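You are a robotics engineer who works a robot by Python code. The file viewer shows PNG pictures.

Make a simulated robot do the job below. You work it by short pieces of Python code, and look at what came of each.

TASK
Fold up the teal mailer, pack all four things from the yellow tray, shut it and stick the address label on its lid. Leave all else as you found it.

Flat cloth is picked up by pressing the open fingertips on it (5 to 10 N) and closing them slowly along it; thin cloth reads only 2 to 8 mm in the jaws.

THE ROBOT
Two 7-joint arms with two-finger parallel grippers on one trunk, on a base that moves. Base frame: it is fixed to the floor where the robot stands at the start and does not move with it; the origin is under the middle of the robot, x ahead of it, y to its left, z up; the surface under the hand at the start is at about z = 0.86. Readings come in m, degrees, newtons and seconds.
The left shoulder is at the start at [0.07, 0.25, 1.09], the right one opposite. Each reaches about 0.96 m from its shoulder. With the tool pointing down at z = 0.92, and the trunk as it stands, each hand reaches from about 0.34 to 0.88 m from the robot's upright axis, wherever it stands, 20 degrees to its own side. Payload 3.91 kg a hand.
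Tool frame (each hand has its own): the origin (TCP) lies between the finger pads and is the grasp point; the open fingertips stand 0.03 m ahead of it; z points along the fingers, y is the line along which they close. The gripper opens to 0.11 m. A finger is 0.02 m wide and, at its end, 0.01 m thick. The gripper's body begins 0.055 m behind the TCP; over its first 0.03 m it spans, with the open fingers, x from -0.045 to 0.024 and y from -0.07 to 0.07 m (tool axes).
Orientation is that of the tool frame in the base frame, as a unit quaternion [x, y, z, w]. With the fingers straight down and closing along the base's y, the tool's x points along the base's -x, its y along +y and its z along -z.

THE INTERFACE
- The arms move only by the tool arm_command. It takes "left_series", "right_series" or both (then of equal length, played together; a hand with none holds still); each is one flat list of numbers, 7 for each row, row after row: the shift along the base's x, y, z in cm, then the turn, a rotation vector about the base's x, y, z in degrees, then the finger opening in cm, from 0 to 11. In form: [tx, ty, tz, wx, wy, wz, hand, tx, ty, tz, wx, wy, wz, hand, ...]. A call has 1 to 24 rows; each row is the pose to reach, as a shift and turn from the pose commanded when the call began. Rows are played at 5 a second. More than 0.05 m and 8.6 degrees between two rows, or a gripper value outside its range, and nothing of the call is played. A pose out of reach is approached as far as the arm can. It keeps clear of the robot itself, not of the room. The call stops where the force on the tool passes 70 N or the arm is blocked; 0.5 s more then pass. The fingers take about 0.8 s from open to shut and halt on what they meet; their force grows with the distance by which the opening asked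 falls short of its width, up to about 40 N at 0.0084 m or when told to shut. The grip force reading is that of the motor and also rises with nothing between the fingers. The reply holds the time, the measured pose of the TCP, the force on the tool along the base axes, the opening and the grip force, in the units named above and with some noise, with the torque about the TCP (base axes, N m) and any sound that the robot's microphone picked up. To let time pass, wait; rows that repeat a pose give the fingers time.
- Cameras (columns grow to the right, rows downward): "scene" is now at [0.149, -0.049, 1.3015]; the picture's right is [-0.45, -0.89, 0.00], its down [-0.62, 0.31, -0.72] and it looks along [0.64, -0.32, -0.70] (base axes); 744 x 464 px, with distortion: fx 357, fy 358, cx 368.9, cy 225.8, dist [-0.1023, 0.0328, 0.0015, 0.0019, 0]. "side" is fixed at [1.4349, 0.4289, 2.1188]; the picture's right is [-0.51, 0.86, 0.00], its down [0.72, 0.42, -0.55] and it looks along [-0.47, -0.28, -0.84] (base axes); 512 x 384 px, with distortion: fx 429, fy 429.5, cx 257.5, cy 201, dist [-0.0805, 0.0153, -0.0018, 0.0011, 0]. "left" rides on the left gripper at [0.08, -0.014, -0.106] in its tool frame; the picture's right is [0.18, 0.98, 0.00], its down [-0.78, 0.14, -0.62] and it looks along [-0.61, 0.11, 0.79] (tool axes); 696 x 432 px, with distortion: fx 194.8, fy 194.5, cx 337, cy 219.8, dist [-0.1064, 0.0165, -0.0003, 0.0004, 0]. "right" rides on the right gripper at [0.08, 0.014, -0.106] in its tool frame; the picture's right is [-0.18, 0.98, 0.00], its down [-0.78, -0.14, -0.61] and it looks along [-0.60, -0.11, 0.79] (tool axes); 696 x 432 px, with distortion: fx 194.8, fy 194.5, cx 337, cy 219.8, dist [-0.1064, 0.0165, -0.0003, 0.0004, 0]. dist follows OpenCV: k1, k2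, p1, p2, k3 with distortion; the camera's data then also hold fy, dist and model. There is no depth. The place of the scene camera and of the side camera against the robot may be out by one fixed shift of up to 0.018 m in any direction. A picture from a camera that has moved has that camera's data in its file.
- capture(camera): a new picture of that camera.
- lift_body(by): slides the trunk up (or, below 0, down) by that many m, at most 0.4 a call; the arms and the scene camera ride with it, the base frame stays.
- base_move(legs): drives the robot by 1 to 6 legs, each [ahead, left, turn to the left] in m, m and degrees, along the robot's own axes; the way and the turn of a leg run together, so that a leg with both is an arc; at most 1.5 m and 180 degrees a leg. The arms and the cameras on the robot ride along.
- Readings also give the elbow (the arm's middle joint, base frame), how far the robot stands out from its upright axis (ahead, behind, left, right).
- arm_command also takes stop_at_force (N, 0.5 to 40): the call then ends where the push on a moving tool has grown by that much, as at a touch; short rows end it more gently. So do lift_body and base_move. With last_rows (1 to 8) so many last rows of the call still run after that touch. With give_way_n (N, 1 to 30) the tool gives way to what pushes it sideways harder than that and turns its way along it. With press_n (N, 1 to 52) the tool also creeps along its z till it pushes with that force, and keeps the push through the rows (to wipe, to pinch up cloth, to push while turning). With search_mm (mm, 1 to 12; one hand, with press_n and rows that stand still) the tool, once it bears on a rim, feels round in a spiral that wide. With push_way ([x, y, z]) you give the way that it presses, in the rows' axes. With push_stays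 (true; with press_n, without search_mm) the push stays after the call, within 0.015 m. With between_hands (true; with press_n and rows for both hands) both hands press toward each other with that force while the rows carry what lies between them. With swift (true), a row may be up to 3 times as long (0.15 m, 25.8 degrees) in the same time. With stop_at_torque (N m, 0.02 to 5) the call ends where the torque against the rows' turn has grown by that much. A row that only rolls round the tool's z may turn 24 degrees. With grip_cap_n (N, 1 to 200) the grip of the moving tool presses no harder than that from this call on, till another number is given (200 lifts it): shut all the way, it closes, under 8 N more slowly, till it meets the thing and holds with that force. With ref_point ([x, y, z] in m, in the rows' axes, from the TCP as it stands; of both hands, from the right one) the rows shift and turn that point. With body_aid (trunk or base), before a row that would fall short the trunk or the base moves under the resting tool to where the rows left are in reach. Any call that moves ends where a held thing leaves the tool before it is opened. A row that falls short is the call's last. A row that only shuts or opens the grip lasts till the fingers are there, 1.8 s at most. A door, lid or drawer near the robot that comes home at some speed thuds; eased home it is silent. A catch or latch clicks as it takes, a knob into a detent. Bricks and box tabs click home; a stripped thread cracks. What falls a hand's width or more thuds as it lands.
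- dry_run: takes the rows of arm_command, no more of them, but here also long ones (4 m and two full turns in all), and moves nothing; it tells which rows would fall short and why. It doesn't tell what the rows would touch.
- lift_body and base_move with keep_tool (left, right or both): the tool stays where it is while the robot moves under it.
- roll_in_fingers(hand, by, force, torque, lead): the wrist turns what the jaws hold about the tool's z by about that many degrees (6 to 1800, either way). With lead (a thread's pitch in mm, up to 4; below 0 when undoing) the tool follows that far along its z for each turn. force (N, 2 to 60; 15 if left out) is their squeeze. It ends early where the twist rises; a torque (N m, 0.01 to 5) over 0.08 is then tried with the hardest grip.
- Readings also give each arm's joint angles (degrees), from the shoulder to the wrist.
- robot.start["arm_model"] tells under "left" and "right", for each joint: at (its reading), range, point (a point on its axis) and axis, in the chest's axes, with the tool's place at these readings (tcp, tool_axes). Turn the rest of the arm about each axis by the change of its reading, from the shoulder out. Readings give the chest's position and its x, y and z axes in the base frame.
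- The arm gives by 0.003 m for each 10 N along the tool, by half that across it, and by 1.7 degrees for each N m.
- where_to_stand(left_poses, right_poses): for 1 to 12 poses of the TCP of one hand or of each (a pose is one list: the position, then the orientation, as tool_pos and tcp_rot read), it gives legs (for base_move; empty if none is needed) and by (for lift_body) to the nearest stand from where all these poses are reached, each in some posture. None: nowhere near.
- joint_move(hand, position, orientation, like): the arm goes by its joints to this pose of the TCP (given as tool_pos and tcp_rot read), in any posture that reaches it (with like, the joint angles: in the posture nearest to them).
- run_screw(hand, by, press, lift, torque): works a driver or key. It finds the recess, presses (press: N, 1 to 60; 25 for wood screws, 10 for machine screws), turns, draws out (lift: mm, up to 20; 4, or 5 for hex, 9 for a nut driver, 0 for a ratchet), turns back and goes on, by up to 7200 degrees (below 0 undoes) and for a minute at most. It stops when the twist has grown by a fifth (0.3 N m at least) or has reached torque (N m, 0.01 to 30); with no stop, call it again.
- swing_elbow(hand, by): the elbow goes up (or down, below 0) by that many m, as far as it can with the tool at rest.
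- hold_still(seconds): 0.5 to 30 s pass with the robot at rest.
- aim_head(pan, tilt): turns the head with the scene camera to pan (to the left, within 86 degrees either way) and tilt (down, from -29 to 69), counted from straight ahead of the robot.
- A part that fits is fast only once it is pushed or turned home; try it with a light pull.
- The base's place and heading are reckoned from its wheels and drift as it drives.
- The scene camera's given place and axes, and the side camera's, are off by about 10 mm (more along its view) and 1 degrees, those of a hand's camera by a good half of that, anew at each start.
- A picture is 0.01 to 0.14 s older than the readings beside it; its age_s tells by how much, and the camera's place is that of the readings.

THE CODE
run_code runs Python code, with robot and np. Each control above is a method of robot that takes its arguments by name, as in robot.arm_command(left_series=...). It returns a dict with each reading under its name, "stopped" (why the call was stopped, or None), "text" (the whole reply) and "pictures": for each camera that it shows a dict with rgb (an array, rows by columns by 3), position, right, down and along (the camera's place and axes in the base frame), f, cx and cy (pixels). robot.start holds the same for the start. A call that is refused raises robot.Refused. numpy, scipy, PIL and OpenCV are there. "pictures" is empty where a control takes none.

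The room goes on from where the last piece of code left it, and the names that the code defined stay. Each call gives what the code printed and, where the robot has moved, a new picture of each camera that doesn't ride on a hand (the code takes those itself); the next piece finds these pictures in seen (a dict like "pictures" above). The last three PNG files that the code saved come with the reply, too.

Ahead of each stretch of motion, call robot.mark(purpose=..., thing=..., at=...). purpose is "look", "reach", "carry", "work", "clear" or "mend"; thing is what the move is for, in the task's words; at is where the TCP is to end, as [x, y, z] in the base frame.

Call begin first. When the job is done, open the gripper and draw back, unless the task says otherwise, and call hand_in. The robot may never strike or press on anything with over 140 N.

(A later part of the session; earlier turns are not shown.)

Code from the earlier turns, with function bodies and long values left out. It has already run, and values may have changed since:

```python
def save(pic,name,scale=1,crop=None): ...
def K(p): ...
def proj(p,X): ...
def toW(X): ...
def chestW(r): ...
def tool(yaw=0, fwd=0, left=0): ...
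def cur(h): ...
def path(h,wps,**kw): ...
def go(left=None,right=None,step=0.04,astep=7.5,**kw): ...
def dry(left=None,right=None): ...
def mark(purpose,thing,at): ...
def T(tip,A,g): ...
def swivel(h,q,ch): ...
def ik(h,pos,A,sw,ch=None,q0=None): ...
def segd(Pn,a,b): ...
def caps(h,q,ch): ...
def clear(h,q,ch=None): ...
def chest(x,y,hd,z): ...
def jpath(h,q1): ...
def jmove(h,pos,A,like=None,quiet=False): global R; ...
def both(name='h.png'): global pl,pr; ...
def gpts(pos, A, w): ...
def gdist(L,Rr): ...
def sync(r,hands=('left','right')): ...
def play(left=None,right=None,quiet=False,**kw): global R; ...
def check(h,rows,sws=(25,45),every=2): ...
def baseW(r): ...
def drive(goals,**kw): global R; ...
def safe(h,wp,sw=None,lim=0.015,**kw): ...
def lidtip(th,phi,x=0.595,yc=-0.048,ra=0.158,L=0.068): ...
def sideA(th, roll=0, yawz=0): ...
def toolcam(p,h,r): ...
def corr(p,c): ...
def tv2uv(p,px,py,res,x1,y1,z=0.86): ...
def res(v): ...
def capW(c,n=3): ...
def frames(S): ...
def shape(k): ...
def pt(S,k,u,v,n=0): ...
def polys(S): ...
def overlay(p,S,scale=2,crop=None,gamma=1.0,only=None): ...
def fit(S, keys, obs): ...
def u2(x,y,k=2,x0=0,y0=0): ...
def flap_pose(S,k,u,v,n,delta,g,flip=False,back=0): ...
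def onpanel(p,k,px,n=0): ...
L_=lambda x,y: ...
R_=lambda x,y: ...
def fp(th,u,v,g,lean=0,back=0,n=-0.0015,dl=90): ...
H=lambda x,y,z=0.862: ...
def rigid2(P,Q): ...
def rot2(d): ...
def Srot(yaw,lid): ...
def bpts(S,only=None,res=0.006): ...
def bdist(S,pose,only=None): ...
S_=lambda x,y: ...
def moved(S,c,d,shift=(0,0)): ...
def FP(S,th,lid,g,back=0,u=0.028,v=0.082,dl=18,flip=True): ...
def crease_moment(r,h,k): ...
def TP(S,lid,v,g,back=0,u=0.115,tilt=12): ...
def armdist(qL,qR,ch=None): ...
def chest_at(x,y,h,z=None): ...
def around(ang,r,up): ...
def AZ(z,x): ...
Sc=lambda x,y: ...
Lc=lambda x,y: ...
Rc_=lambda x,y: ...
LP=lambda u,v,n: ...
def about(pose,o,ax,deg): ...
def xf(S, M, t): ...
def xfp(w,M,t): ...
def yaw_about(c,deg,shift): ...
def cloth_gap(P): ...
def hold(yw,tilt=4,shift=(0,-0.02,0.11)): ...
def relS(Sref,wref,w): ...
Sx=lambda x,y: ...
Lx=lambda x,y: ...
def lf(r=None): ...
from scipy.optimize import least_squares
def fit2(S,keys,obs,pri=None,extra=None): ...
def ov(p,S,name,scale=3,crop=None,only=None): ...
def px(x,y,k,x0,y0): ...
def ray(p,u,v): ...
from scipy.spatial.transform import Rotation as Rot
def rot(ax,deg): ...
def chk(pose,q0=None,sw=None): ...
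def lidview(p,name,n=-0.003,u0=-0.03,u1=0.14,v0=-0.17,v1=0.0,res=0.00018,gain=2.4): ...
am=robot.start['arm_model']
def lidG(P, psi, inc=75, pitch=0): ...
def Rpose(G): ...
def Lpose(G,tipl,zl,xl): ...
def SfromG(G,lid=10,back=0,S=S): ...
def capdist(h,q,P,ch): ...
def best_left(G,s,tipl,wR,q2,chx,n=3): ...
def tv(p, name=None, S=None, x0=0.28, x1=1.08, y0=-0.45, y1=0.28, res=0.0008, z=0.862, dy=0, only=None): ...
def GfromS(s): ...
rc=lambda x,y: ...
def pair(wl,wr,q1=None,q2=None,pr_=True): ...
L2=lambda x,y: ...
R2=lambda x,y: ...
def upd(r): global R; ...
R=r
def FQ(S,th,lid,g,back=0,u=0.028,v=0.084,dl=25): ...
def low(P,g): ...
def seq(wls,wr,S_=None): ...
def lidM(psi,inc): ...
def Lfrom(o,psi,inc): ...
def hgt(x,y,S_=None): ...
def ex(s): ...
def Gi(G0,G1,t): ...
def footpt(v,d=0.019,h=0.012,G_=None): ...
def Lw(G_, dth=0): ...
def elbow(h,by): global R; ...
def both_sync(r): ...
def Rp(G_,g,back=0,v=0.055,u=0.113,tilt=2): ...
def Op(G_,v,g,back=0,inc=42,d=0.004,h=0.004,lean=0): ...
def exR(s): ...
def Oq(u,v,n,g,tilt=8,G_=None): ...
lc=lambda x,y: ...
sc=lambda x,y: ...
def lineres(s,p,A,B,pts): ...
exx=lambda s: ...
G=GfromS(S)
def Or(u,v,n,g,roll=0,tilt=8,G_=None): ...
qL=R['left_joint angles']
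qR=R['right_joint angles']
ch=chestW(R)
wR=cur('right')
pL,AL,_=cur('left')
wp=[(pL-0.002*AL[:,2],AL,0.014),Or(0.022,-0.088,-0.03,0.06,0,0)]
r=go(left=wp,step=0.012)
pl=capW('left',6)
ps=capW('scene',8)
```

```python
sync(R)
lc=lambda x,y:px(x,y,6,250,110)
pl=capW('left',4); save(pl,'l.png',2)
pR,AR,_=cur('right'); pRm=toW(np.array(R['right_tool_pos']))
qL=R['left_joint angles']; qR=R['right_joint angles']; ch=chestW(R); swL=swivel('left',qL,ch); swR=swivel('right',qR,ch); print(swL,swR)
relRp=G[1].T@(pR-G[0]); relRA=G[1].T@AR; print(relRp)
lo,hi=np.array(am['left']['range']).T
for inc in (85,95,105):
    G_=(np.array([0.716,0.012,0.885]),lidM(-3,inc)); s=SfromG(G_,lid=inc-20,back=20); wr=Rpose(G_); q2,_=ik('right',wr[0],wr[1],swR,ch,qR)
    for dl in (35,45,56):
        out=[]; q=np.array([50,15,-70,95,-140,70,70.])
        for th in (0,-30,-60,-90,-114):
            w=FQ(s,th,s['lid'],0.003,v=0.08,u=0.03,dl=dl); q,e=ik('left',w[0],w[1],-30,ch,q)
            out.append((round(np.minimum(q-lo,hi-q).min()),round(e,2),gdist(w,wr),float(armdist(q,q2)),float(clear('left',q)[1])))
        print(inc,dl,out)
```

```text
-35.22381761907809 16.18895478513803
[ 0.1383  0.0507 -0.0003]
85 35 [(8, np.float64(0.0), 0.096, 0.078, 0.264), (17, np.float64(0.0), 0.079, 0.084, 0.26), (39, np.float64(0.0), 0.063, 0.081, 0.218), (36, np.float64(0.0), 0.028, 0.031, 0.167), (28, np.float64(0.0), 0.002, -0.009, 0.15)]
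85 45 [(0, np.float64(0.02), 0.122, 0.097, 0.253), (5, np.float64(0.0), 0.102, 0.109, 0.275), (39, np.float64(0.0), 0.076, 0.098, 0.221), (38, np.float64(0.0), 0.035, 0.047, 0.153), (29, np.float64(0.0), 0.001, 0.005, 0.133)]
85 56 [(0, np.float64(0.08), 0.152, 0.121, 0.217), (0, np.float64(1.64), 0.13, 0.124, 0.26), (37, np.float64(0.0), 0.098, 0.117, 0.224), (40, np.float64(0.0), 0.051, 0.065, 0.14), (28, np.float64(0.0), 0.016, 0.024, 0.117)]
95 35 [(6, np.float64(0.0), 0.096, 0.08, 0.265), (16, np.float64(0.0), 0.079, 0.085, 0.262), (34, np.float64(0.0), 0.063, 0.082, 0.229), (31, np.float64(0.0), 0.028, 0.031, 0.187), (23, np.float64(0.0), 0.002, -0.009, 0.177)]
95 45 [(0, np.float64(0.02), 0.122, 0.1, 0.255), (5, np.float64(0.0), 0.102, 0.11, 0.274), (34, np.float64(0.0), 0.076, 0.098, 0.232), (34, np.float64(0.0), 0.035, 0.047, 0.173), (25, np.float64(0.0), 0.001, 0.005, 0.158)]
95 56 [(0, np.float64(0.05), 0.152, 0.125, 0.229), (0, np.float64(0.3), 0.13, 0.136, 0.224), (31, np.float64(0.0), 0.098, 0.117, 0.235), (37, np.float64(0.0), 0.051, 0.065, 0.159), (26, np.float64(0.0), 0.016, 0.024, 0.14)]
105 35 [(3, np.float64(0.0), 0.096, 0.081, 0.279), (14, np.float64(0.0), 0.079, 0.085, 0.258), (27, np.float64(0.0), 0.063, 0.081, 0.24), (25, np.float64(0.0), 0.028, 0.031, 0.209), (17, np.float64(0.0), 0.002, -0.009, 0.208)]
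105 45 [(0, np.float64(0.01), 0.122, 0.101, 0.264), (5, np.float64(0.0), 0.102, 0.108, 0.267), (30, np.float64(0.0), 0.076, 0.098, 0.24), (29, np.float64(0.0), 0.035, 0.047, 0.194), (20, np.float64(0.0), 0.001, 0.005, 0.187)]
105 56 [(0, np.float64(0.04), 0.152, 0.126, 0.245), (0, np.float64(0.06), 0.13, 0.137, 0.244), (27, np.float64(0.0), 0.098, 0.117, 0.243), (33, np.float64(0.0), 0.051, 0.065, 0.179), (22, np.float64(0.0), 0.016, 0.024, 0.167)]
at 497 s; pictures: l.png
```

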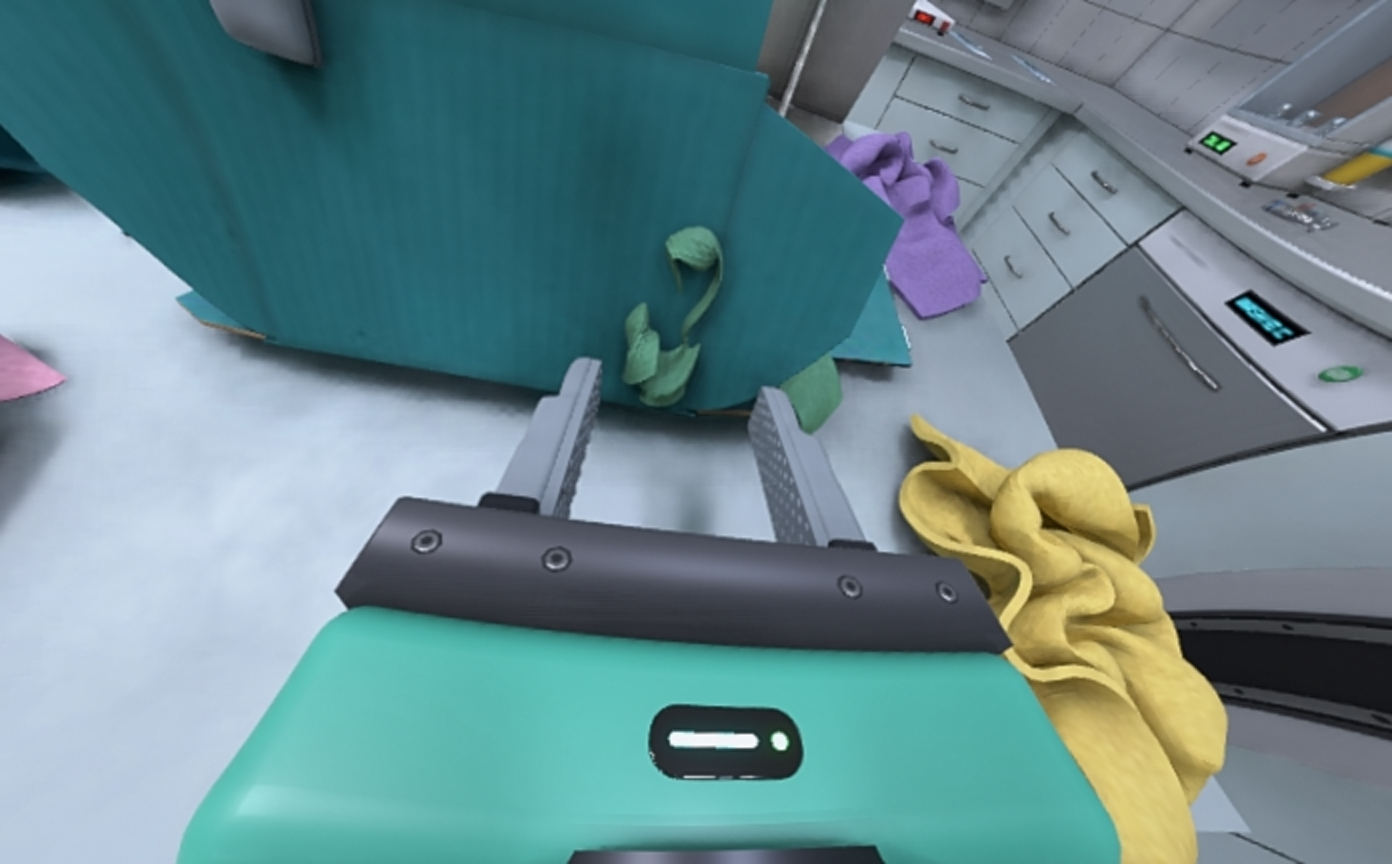

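```python
def fitlid(G0,obs,lines=(),th0=-10,hold=True):
    # lid frame and near flap angle from hand-camera points; obs: (pic,'lid'|'flap',(u,v,n),(px,py),w)
    pR,AR,_=cur('right'); pRm=toW(np.array(R['right_tool_pos']))
    def mk(x): return (G0[0]+x[:3],Rot.from_rotvec(x[3:6]).as_matrix()@G0[1])
    def P(G_,th,k,q):
        q=np.array(q,float)
        if k=='flap':
            t=np.radians(th); q=np.array([q[1],-0.1-q[0]*np.cos(t)+(q[2]+0.0015)*np.sin(t),-0.0015+q[0]*np.sin(t)+(q[2]+0.0015)*np.cos(t)])
        return G_[0]+G_[1]@q
    def f(x):
        G_=mk(x); out=[]
        for p,k,q,uv,w in obs: out+=list((np.ravel(proj(p,P(G_,x[6],k,q)))-np.array(uv))*w)
        n=G_[1][:,2]
        if hold: out+=[((pRm-G_[0])@n+0.0015)/0.002,n@AR[:,0]/0.03,n@AR[:,2]/0.03]
        out+=list(x[:3]/0.02)+[(x[6]-th0)/30]
        return np.array(out)
    r=least_squares(f,np.r_[np.zeros(6),th0],x_scale=[.01]*3+[.05]*3+[5]); print('res',r.fun.round(1),'flap',r.x[6].round(1)); G_=mk(r.x); print(G_[0].round(4),G_[1].round(3).tolist()); return G_,r.x[6]
ps=capW('scene',4); sc=lambda x,y:px(x,y,12,415,205)
G,thN=fitlid(G,[(pl,'lid',(0.128,-0.1,-0.003),L2(767,76),1),(pl,'lid',(0,-0.1,-0.003),L2(680,410),1),(pl,'lid',(0,0.1,-0.003),L2(277,339),1),(pl,'flap',(0.057,0.0995,-0.003),L2(903,217),1),(pl,'flap',(0.057,0.052,-0.003),L2(851,337),1),(ps,'flap',(0.057,0.0995,-0.003),sc(615,458),1),(ps,'lid',(0.128,-0.1,-0.003),sc(730,88),1)])
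S=SfromG(G,lid=95,back=19); S['dustN']=thN
def fork(th,phi,side,g=0.03,u=0.086,rho=None,ext=0.012):
    t=np.radians(th); p=np.radians(phi); H=np.array([u,-0.1,-0.0015]); d=np.array([0,-np.cos(t),-np.sin(t)]); m=np.array([0,-np.sin(t),np.cos(t)])
    z=np.array([0,np.sin(p),np.cos(p)]); yn=np.array([0,-np.cos(p),np.sin(p)])
    if side=='in': c=(H+0.057*d+0.0015*m+ext*z if rho is None else H+rho*d+0.0015*m)-yn*g/2
    else: c=H+rho*d-0.0015*m+yn*g/2
    return T(G[0]+G[1]@c,AZ(G[1]@z,G[1][:,0]),g)
out_=[fork(-thN-12,38,'in',ext=-0.025),fork(-thN-8,38,'in',ext=0.012),fork(20,35,'in'),fork(45,25,'in'),fork(70,12,'in'),fork(92,0,'in',rho=0.045),fork(118,-5,'in',rho=0.045)]
ret_=[fork(92,0,'out',rho=0.043),fork(68,8,'out',rho=0.041),fork(45,15,'out',rho=0.04),fork(20,15,'out',rho=0.04),fork(-6,15,'out',rho=0.04)]
wR=cur('right')
for w in out_+ret_[2:]:
    print((G[1].T@(w[0]+0.03*w[1][:,2]-G[0])).round(3),gpts(*w)[:,2].min().round(3),end=' '); pair(w,wR)
```

```text
res [ 1.3 -1.4  2.  -0.2 -0.4  0.9 -0.6 -0.3 -2.6  1.2 -0.8 -0.2 -0.3  0.6
 -1.6 -0.5 -0.7  0.3 -0.2 -0.1  0.1] flap -7.0
[0.7176 0.0028 0.8792] [[-0.012, 0.997, -0.079], [-0.405, -0.077, -0.911], [0.914, -0.021, -0.404]]
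[ 0.086 -0.16  -0.024] 0.942 [  33.   16.  -65.  103. -164.   33.    8.] 0.05 [  88.   34. -108.   62.  -59.   57.   24.] 0.0 arm 0.202 g 0.164 door 0.318 board 0.091
[ 0.086 -0.138  0.001] 0.931 [  35.   12.  -67.   96. -164.   31.    8.] 0.051 [  88.   34. -108.   62.  -59.   57.   24.] 0.0 arm 0.177 g 0.146 door 0.311 board 0.091
[ 0.086 -0.135 -0.018] 0.941 [  43.   17.  -73.   97. -160.   28.   14.] 0.0 [  88.   34. -108.   62.  -59.   57.   24.] 0.0 arm 0.177 g 0.143 door 0.282 board 0.091
[ 0.086 -0.123 -0.036] 0.955 [  44.   18.  -68.   93. -122.   28.  -21.] 0.0 [  88.   34. -108.   62.  -59.   57.   24.] 0.0 arm 0.162 g 0.132 door 0.239 board 0.091
[ 0.086 -0.104 -0.046] 0.967 [ 48.  16. -64.  82. -88.  39. -53.] 0.0 [  88.   34. -108.   62.  -59.   57.   24.] 0.0 arm 0.138 g 0.116 door 0.185 board 0.091
[ 0.086 -0.085 -0.047] 0.968 [ 53.  11. -63.  67. -71.  54. -69.] 0.0 [  88.   34. -108.   62.  -59.   57.   24.] 0.0 arm 0.116 g 0.096 door 0.148 board 0.091
[ 0.086 -0.065 -0.041] 0.964 [ 56.   5. -63.  55. -66.  62. -76.] 0.0 [  88.   34. -108.   62.  -59.   57.   24.] 0.0 arm 0.097 g 0.075 door 0.138 board 0.091
[ 0.086 -0.142 -0.027] 0.958 [  45.   17.  -67.   90. -101.   34.  -40.] 0.0 [  88.   34. -108.   62.  -59.   57.   24.] 0.0 arm 0.155 g 0.136 door 0.227 board 0.091
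[ 0.086 -0.152 -0.013] 0.953 [  45.   16.  -69.   91. -103.   32.  -37.] 0.0 [  88.   34. -108.   62.  -59.   57.   24.] 0.0 arm 0.156 g 0.138 door 0.239 board 0.091
[ 0.086 -0.154  0.005] 0.946 [  45.   15.  -70.   89. -105.   31.  -36.] 0.0 [  88.   34. -108.   62.  -59.   57.   24.] 0.0 arm 0.152 g 0.136 door 0.248 board 0.091
at 497 s; pictures: none, as the robot has not moved
```

```python
def tl(w,deg):
    tip=w[0]+0.03*w[1][:,2]; z=w[1][:,2]*np.cos(np.radians(deg))-w[1][:,0]*np.sin(np.radians(deg)); return T(tip,AZ(z,w[1][:,0]),w[2])
out_=[tl(fork(-thN-16,28,'in',ext=-0.02),20),tl(fork(-thN-8,30,'in',ext=0.013),20),tl(fork(20,30,'in'),20),tl(fork(45,23,'in'),16),tl(fork(70,12,'in'),12),tl(fork(92,0,'in',rho=0.045),8),tl(fork(118,-5,'in',rho=0.045),6)]
ret_=[tl(x,t) for x,t in zip(ret_,(8,10,12,14,14))]
for w in out_[:3]+out_[-1:]:
    print((G[1].T@(w[0]+0.03*w[1][:,2]-G[0])).round(3),end=' '); assert pair(w,wR)[0]>0.03
print(dry(left=path('left',out_[:3]))['text'])
mark('mend','dust flap of the teal mailer',out_[-1][0])
r=go(left=out_[:1],step=0.025,quiet=True)
r=go(left=out_[1:],step=0.013,astep=6,stop_at_force=9)
lf(r)
pl=capW('left',4); save(pl,'l.png',4,crop=(180,30,520,280)); ps=capW('scene',6); save(ps,'s.png',10,crop=(405,190,505,295))
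```

```text
[ 0.086 -0.152 -0.016] [  49.   12.  -72.   98. -142.   54.    3.] 0.0 [  88.   34. -108.   62.  -59.   57.   24.] 0.0 arm 0.155 g 0.139 door 0.273 board 0.091
[ 0.086 -0.137  0.005] [  50.    9.  -73.   94. -145.   52.    6.] 0.0 [  88.   34. -108.   62.  -59.   57.   24.] 0.0 arm 0.139 g 0.124 door 0.274 board 0.091
[ 0.086 -0.135 -0.017] [  49.   12.  -72.   96. -143.   53.    4.] 0.0 [  88.   34. -108.   62.  -59.   57.   24.] 0.0 arm 0.144 g 0.127 door 0.268 board 0.091
[ 0.086 -0.065 -0.041] [ 58.   5. -63.  57. -73.  63. -70.] 0.0 [  88.   34. -108.   62.  -59.   57.   24.] 0.0 arm 0.085 g 0.075 door 0.144 board 0.091
every row is in reach
every row is in reach
t 504.1 stopped: None
  left tcp [0.6587 0.0345 0.9912] tip [0.6538 0.0089 0.9764] z [-0.16 -0.85 -0.49] F [-0.7  0.2  0. ] T [-0.02 -0.02  0.  ] w 0.0302 gf 0.7 
     elbow [0.41 0.45 1.12] [60.1, 6.8, -69.1, 58.2, -66.8, 59.6, -70.7]
  >> left joints allow a turn about the tool's z of: [100.0, -290.0]
tip lid [ 0.0872 -0.0661 -0.0399] F lid [-0.1 -0.7 -0.1] Fr lid [0.9 0.8 0.2] w 0.0302 0.7 None
at 504 s; pictures: scene, side, l.png, s.png
```

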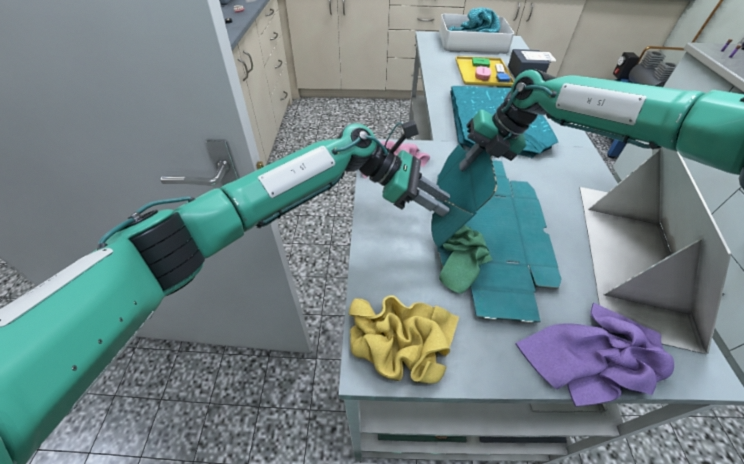

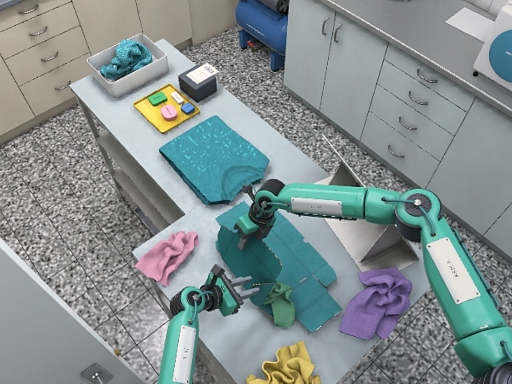

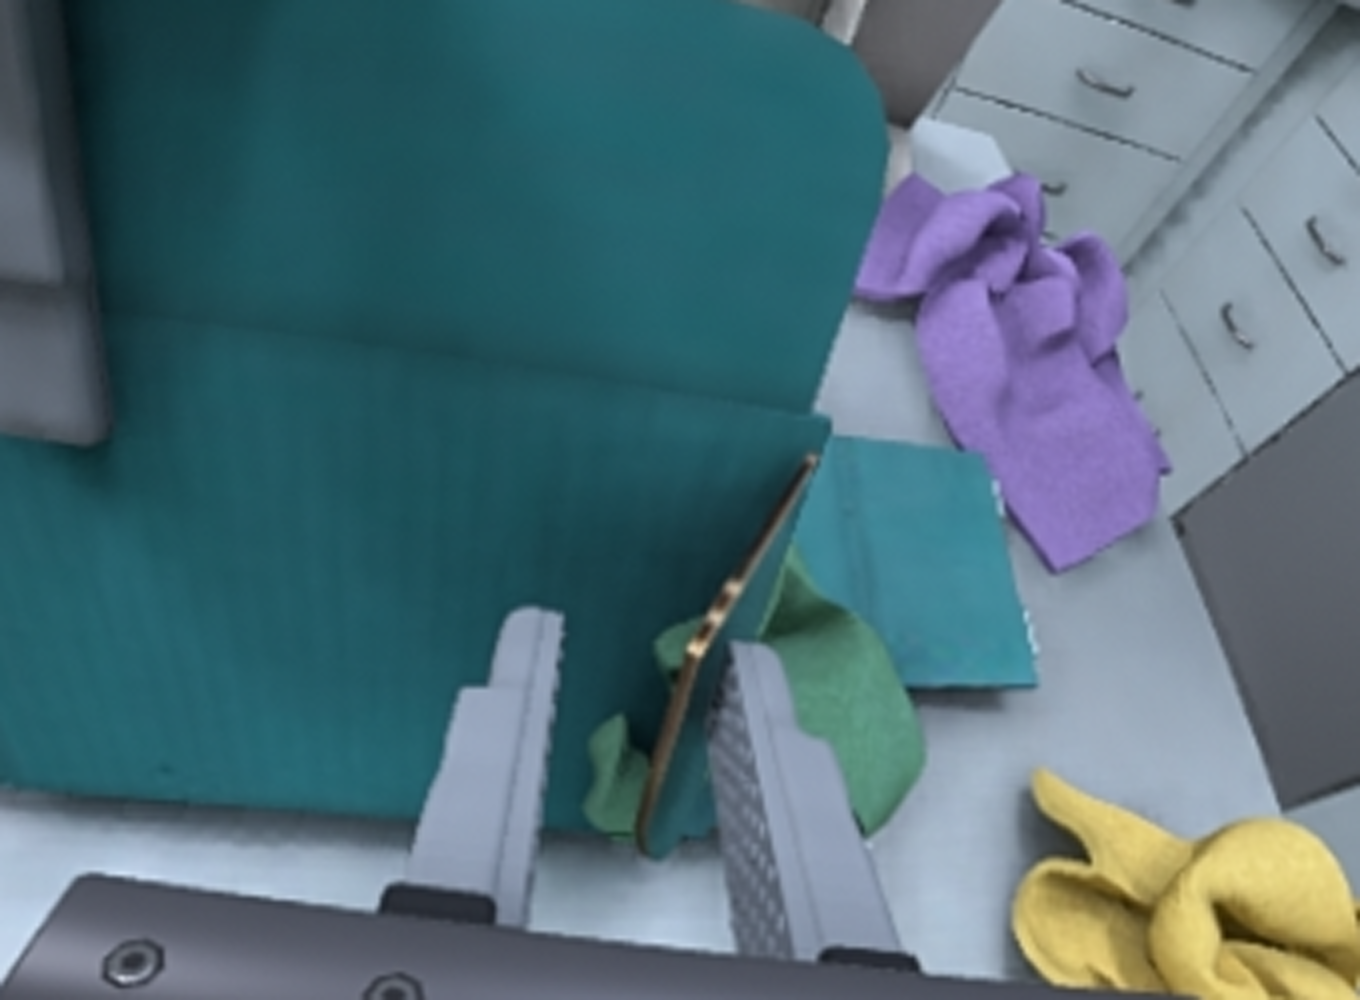

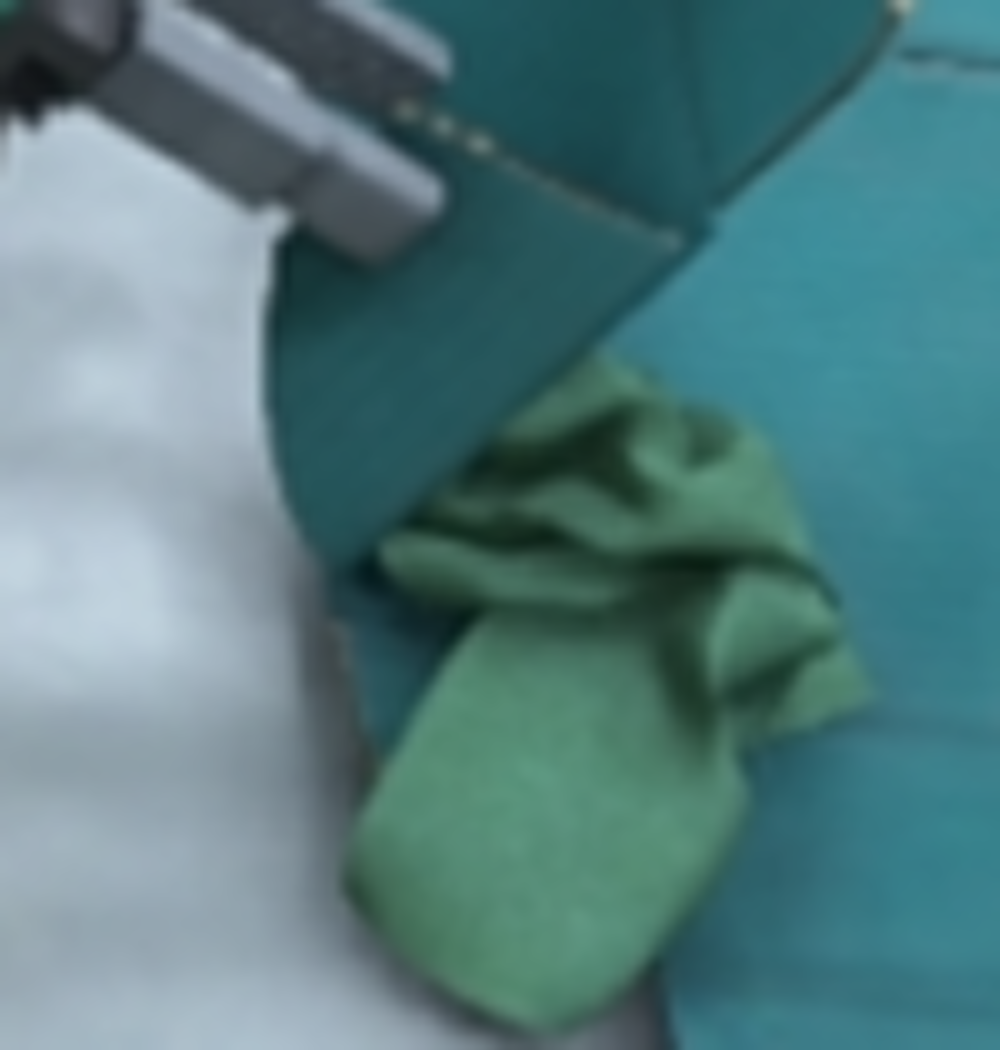

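```python
view=Or(0.045,-0.092,-0.04,0.06,0,0)
mark('mend','dust flap of the teal mailer',view[0])
r=go(left=ret_,step=0.016,astep=6,quiet=True)
w=ret_[-1]
r=go(left=[(w[0]-0.02*w[1][:,2],w[1],0.035),view],step=0.02)
pl=capW('left',6); save(pl,'l.png',4,crop=(200,20,520,280)); ps=capW('scene',6); save(ps,'s.png',10,crop=(405,190,505,295)); V=lidview(pl,'v.png',u0=-0.02,u1=0.10,v0=-0.15,v1=-0.04,res=0.00011,gain=1.6)
```

```text
t 508.5 stopped: None
  left tcp [0.6309 0.0552 0.9512] tip [0.6283 0.0278 0.9391] z [-0.09 -0.91 -0.4 ] F [-1.1  0.6  0.7] T [-0.02  0.   -0.01] w 0.0598 gf 0.8 
     elbow [0.38 0.49 1.07] [53.0, 12.5, -69.2, 65.9, -63.9, 50.6, -75.2]
  >> left joints allow a turn about the tool's z of: [100.0, -300.0]
at 509 s; pictures: scene, side, l.png, s.png, v.png
```

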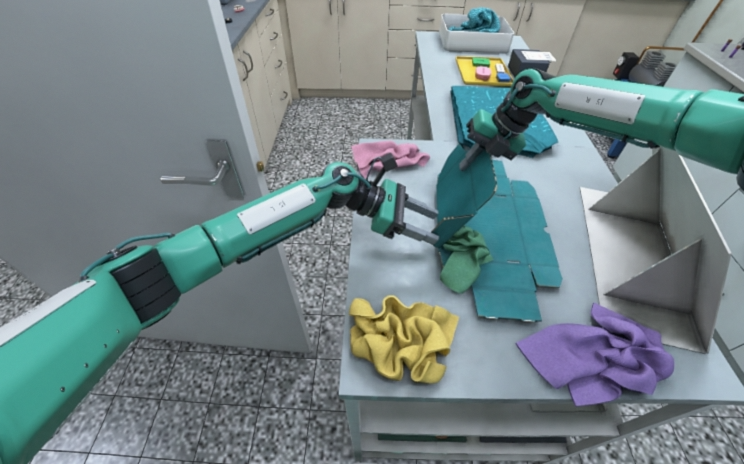

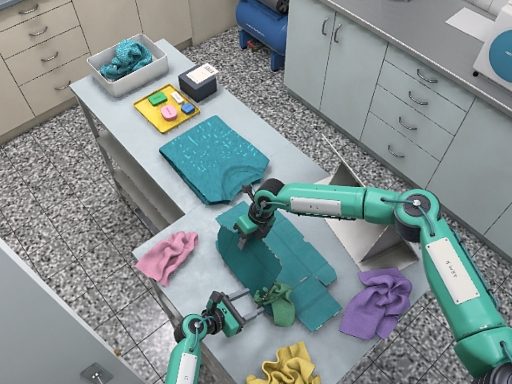

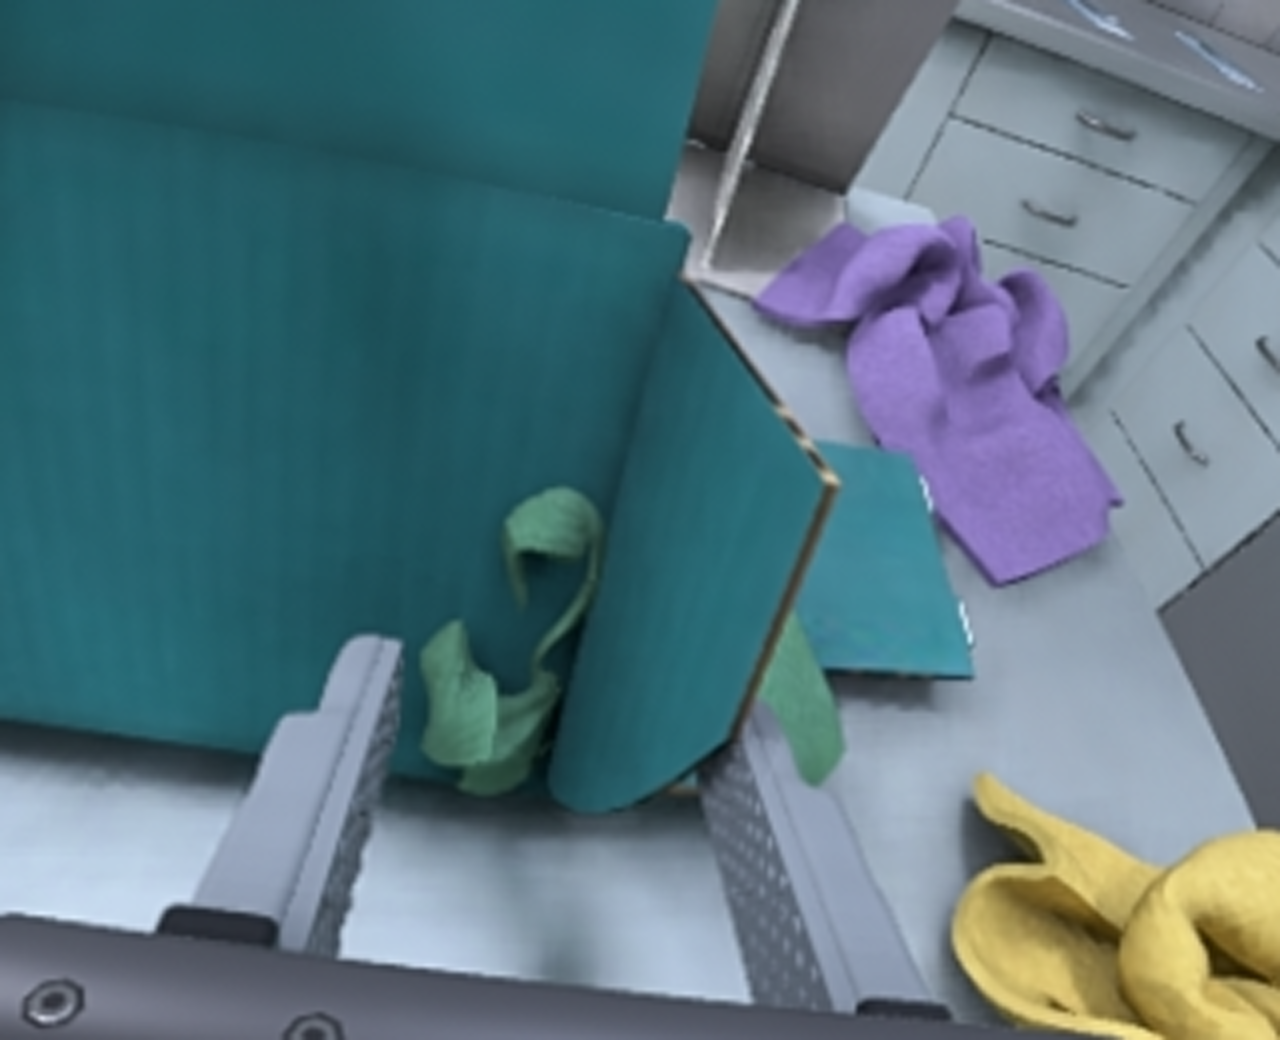

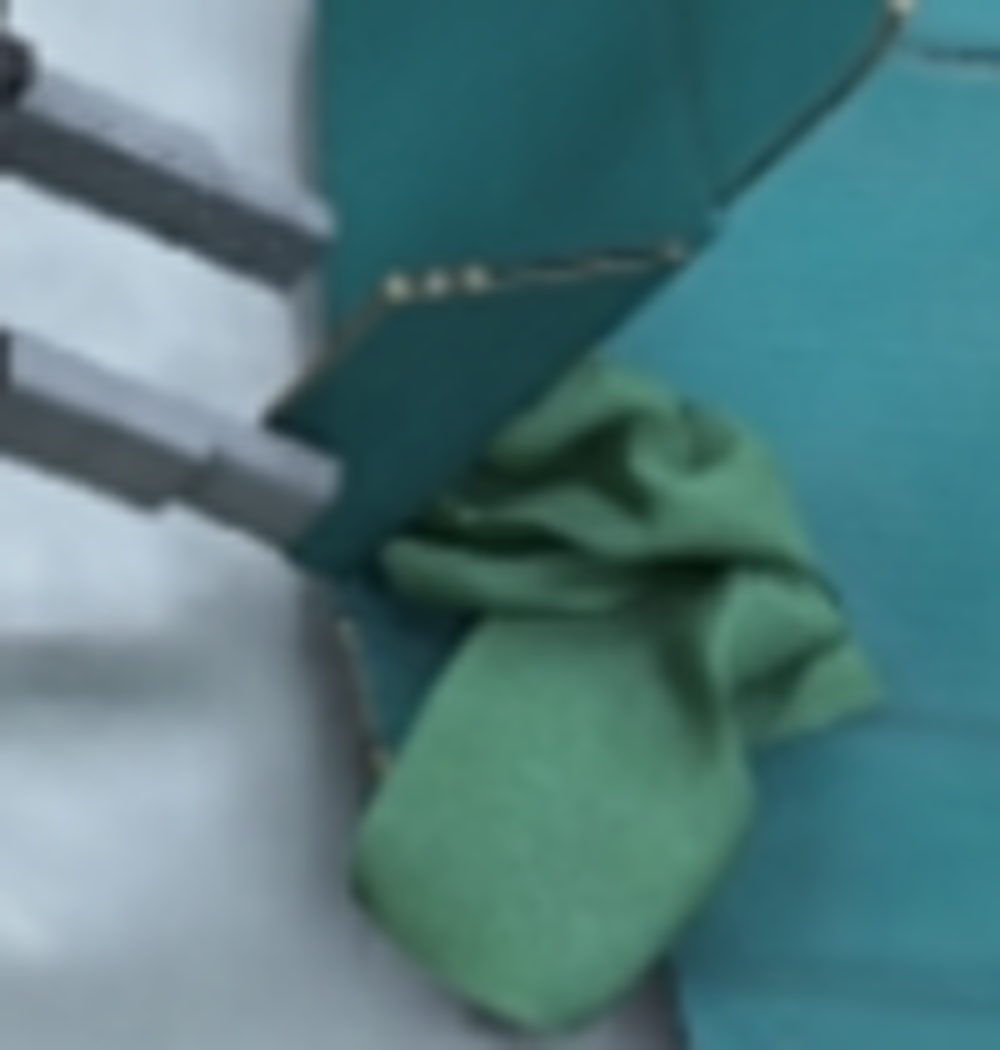

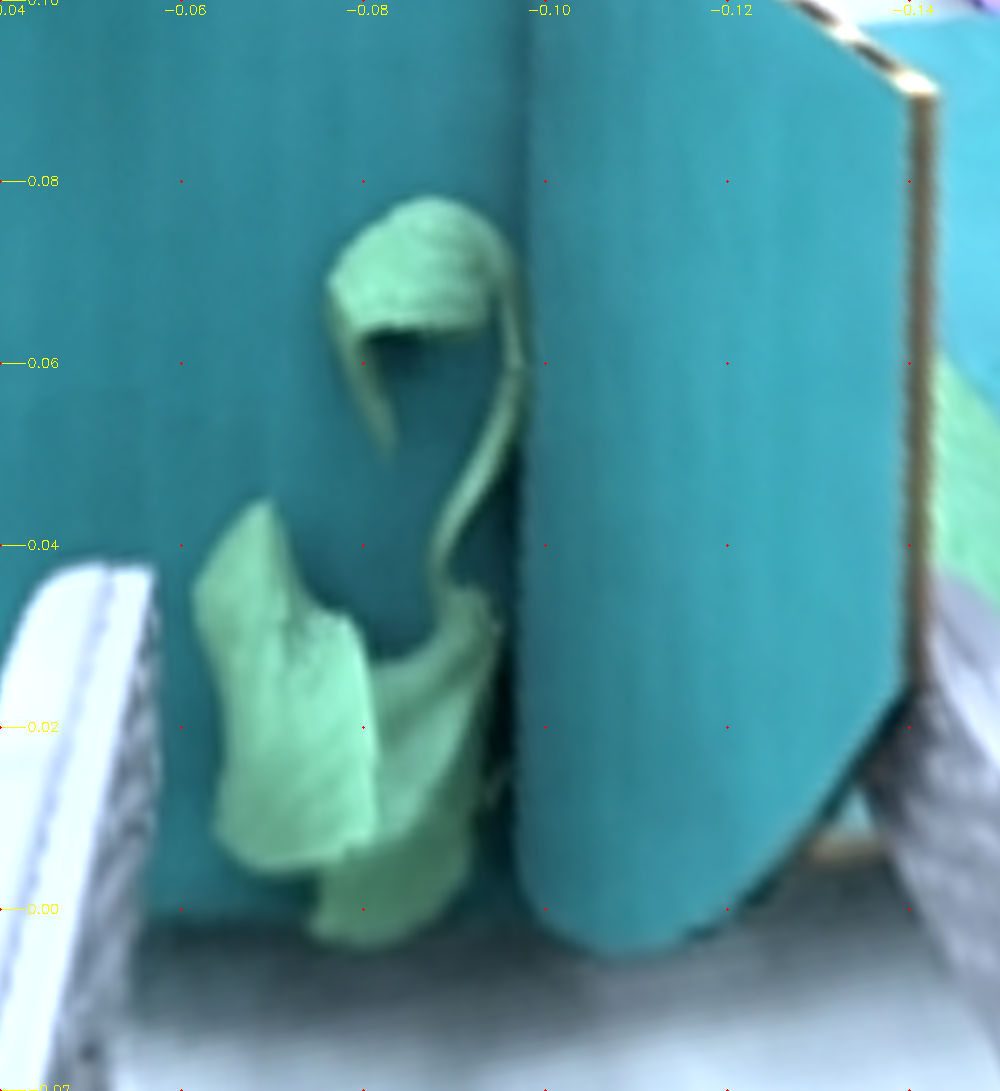

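```python
import time, inspect
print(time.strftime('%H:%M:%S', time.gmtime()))
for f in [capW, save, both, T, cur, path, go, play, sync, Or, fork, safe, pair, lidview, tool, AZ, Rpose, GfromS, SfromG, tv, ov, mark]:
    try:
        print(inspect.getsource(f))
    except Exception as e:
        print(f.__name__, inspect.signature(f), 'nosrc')
ps=capW('scene',2); save(ps,'scene',2)
pside=capW('side',2); save(pside,'side',3)
both('hands')
```

```text
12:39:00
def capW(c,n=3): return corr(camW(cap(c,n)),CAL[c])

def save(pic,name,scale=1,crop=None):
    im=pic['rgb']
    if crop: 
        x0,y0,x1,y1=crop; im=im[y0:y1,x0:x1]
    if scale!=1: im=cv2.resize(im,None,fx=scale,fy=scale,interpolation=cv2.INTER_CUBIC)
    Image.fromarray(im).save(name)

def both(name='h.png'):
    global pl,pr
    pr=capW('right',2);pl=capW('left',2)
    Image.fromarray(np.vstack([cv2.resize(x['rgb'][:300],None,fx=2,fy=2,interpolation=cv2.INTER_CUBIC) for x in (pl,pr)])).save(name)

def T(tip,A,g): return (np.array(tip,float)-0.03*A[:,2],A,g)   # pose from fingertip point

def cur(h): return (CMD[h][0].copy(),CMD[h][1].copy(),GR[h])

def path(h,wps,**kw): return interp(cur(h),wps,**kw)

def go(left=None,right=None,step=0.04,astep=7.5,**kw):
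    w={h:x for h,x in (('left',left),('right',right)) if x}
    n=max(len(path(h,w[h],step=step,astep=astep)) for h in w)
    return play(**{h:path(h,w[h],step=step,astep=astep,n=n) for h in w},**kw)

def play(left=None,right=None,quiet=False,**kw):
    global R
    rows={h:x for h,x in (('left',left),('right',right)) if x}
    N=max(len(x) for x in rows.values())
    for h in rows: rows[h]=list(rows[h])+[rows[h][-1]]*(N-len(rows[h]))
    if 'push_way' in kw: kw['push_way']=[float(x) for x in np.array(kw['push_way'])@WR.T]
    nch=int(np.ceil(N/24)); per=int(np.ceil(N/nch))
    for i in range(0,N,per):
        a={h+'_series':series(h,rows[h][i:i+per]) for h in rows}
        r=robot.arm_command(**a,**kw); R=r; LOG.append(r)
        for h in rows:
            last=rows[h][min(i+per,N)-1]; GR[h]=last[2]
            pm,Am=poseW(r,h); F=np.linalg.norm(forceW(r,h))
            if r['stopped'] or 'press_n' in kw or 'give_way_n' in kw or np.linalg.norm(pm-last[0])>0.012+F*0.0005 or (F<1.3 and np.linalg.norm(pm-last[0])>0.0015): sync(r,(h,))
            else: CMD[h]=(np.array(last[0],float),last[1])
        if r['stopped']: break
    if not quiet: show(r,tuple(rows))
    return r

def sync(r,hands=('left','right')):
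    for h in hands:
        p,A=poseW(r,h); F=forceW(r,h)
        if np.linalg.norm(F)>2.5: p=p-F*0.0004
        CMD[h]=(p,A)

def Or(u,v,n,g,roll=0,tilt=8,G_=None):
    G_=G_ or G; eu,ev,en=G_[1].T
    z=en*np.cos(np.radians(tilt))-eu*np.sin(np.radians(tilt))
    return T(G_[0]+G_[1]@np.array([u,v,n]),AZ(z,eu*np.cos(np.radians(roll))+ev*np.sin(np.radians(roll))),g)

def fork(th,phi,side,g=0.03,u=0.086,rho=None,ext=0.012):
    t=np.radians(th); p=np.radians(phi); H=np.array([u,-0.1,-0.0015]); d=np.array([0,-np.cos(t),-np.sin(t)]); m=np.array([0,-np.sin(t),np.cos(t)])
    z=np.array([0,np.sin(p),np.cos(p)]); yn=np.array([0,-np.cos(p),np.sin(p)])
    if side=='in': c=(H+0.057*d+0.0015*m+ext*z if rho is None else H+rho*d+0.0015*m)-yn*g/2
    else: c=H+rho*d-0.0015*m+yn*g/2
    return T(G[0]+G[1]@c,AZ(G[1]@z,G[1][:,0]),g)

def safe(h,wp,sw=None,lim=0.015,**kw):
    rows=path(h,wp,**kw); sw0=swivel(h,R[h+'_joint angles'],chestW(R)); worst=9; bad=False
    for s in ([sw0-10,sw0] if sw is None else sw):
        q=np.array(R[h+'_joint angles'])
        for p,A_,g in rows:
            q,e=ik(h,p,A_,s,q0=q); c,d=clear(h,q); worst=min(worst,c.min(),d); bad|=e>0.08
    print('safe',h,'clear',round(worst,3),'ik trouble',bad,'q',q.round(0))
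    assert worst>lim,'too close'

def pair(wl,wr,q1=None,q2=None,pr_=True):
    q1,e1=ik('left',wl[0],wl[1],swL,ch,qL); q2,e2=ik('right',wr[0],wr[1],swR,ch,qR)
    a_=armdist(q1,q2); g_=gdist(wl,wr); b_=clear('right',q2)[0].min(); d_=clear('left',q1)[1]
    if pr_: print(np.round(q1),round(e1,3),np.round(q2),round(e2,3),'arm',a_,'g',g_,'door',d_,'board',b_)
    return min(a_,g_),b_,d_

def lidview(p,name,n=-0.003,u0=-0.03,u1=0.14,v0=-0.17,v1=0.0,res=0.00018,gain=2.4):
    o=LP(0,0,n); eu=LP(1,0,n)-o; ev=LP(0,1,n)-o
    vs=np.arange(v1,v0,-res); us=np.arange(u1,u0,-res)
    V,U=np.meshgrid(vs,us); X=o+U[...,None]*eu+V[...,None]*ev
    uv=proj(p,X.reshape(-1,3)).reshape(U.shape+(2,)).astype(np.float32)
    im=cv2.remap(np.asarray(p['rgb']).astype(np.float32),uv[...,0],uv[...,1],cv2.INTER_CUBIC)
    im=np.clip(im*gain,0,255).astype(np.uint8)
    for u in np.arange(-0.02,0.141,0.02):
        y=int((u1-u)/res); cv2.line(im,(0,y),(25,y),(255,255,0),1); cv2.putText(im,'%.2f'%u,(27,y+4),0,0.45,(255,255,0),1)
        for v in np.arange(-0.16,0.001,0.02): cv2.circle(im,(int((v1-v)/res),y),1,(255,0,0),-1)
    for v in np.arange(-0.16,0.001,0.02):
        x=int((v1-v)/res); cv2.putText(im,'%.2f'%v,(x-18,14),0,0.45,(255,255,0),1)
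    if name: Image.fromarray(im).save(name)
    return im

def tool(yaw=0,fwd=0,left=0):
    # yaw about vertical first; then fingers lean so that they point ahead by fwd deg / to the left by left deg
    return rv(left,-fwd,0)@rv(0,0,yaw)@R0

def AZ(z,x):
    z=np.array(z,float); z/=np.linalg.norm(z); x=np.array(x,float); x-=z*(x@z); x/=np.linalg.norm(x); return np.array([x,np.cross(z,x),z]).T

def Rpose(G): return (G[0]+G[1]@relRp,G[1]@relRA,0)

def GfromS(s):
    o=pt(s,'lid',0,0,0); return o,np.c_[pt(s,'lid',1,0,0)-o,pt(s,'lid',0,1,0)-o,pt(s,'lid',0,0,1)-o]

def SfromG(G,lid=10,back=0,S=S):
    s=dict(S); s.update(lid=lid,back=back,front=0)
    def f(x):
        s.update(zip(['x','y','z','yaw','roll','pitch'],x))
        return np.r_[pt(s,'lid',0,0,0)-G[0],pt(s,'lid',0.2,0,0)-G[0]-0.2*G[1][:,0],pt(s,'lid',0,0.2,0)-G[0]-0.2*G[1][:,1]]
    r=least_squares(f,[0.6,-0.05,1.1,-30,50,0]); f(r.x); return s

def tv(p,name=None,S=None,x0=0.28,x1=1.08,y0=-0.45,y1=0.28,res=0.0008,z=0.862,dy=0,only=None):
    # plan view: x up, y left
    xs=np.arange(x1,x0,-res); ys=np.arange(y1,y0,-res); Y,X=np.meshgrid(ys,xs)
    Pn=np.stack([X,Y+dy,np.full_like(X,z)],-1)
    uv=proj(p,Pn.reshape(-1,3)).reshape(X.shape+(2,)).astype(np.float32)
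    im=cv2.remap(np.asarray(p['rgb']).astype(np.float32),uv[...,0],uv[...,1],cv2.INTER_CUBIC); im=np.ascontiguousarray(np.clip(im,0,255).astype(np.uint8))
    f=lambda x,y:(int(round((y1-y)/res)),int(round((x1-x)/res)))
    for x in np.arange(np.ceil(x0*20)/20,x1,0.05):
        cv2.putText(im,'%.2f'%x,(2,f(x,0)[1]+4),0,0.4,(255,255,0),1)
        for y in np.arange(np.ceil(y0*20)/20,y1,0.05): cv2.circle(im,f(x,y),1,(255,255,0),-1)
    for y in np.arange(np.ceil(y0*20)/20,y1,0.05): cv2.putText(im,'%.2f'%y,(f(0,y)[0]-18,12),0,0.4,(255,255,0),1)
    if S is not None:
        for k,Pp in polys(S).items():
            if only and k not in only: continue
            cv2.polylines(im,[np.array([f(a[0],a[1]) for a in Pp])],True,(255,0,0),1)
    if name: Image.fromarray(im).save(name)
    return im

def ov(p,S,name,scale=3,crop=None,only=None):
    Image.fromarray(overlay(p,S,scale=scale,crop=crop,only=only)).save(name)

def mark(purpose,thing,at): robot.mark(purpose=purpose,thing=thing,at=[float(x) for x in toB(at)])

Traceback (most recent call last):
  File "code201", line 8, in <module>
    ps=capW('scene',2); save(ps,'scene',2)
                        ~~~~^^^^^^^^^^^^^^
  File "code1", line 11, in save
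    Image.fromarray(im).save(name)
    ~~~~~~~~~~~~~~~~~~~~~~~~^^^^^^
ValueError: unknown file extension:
at 509 s; pictures: none, as the robot has not moved
```

```python
ps=capW('scene',2); save(ps,'scene.png',2)
pside=capW('side',2); save(pside,'side.png',3)
both('hands.png')
```

```text
at 509 s; pictures: scene.png, side.png, hands.png
```

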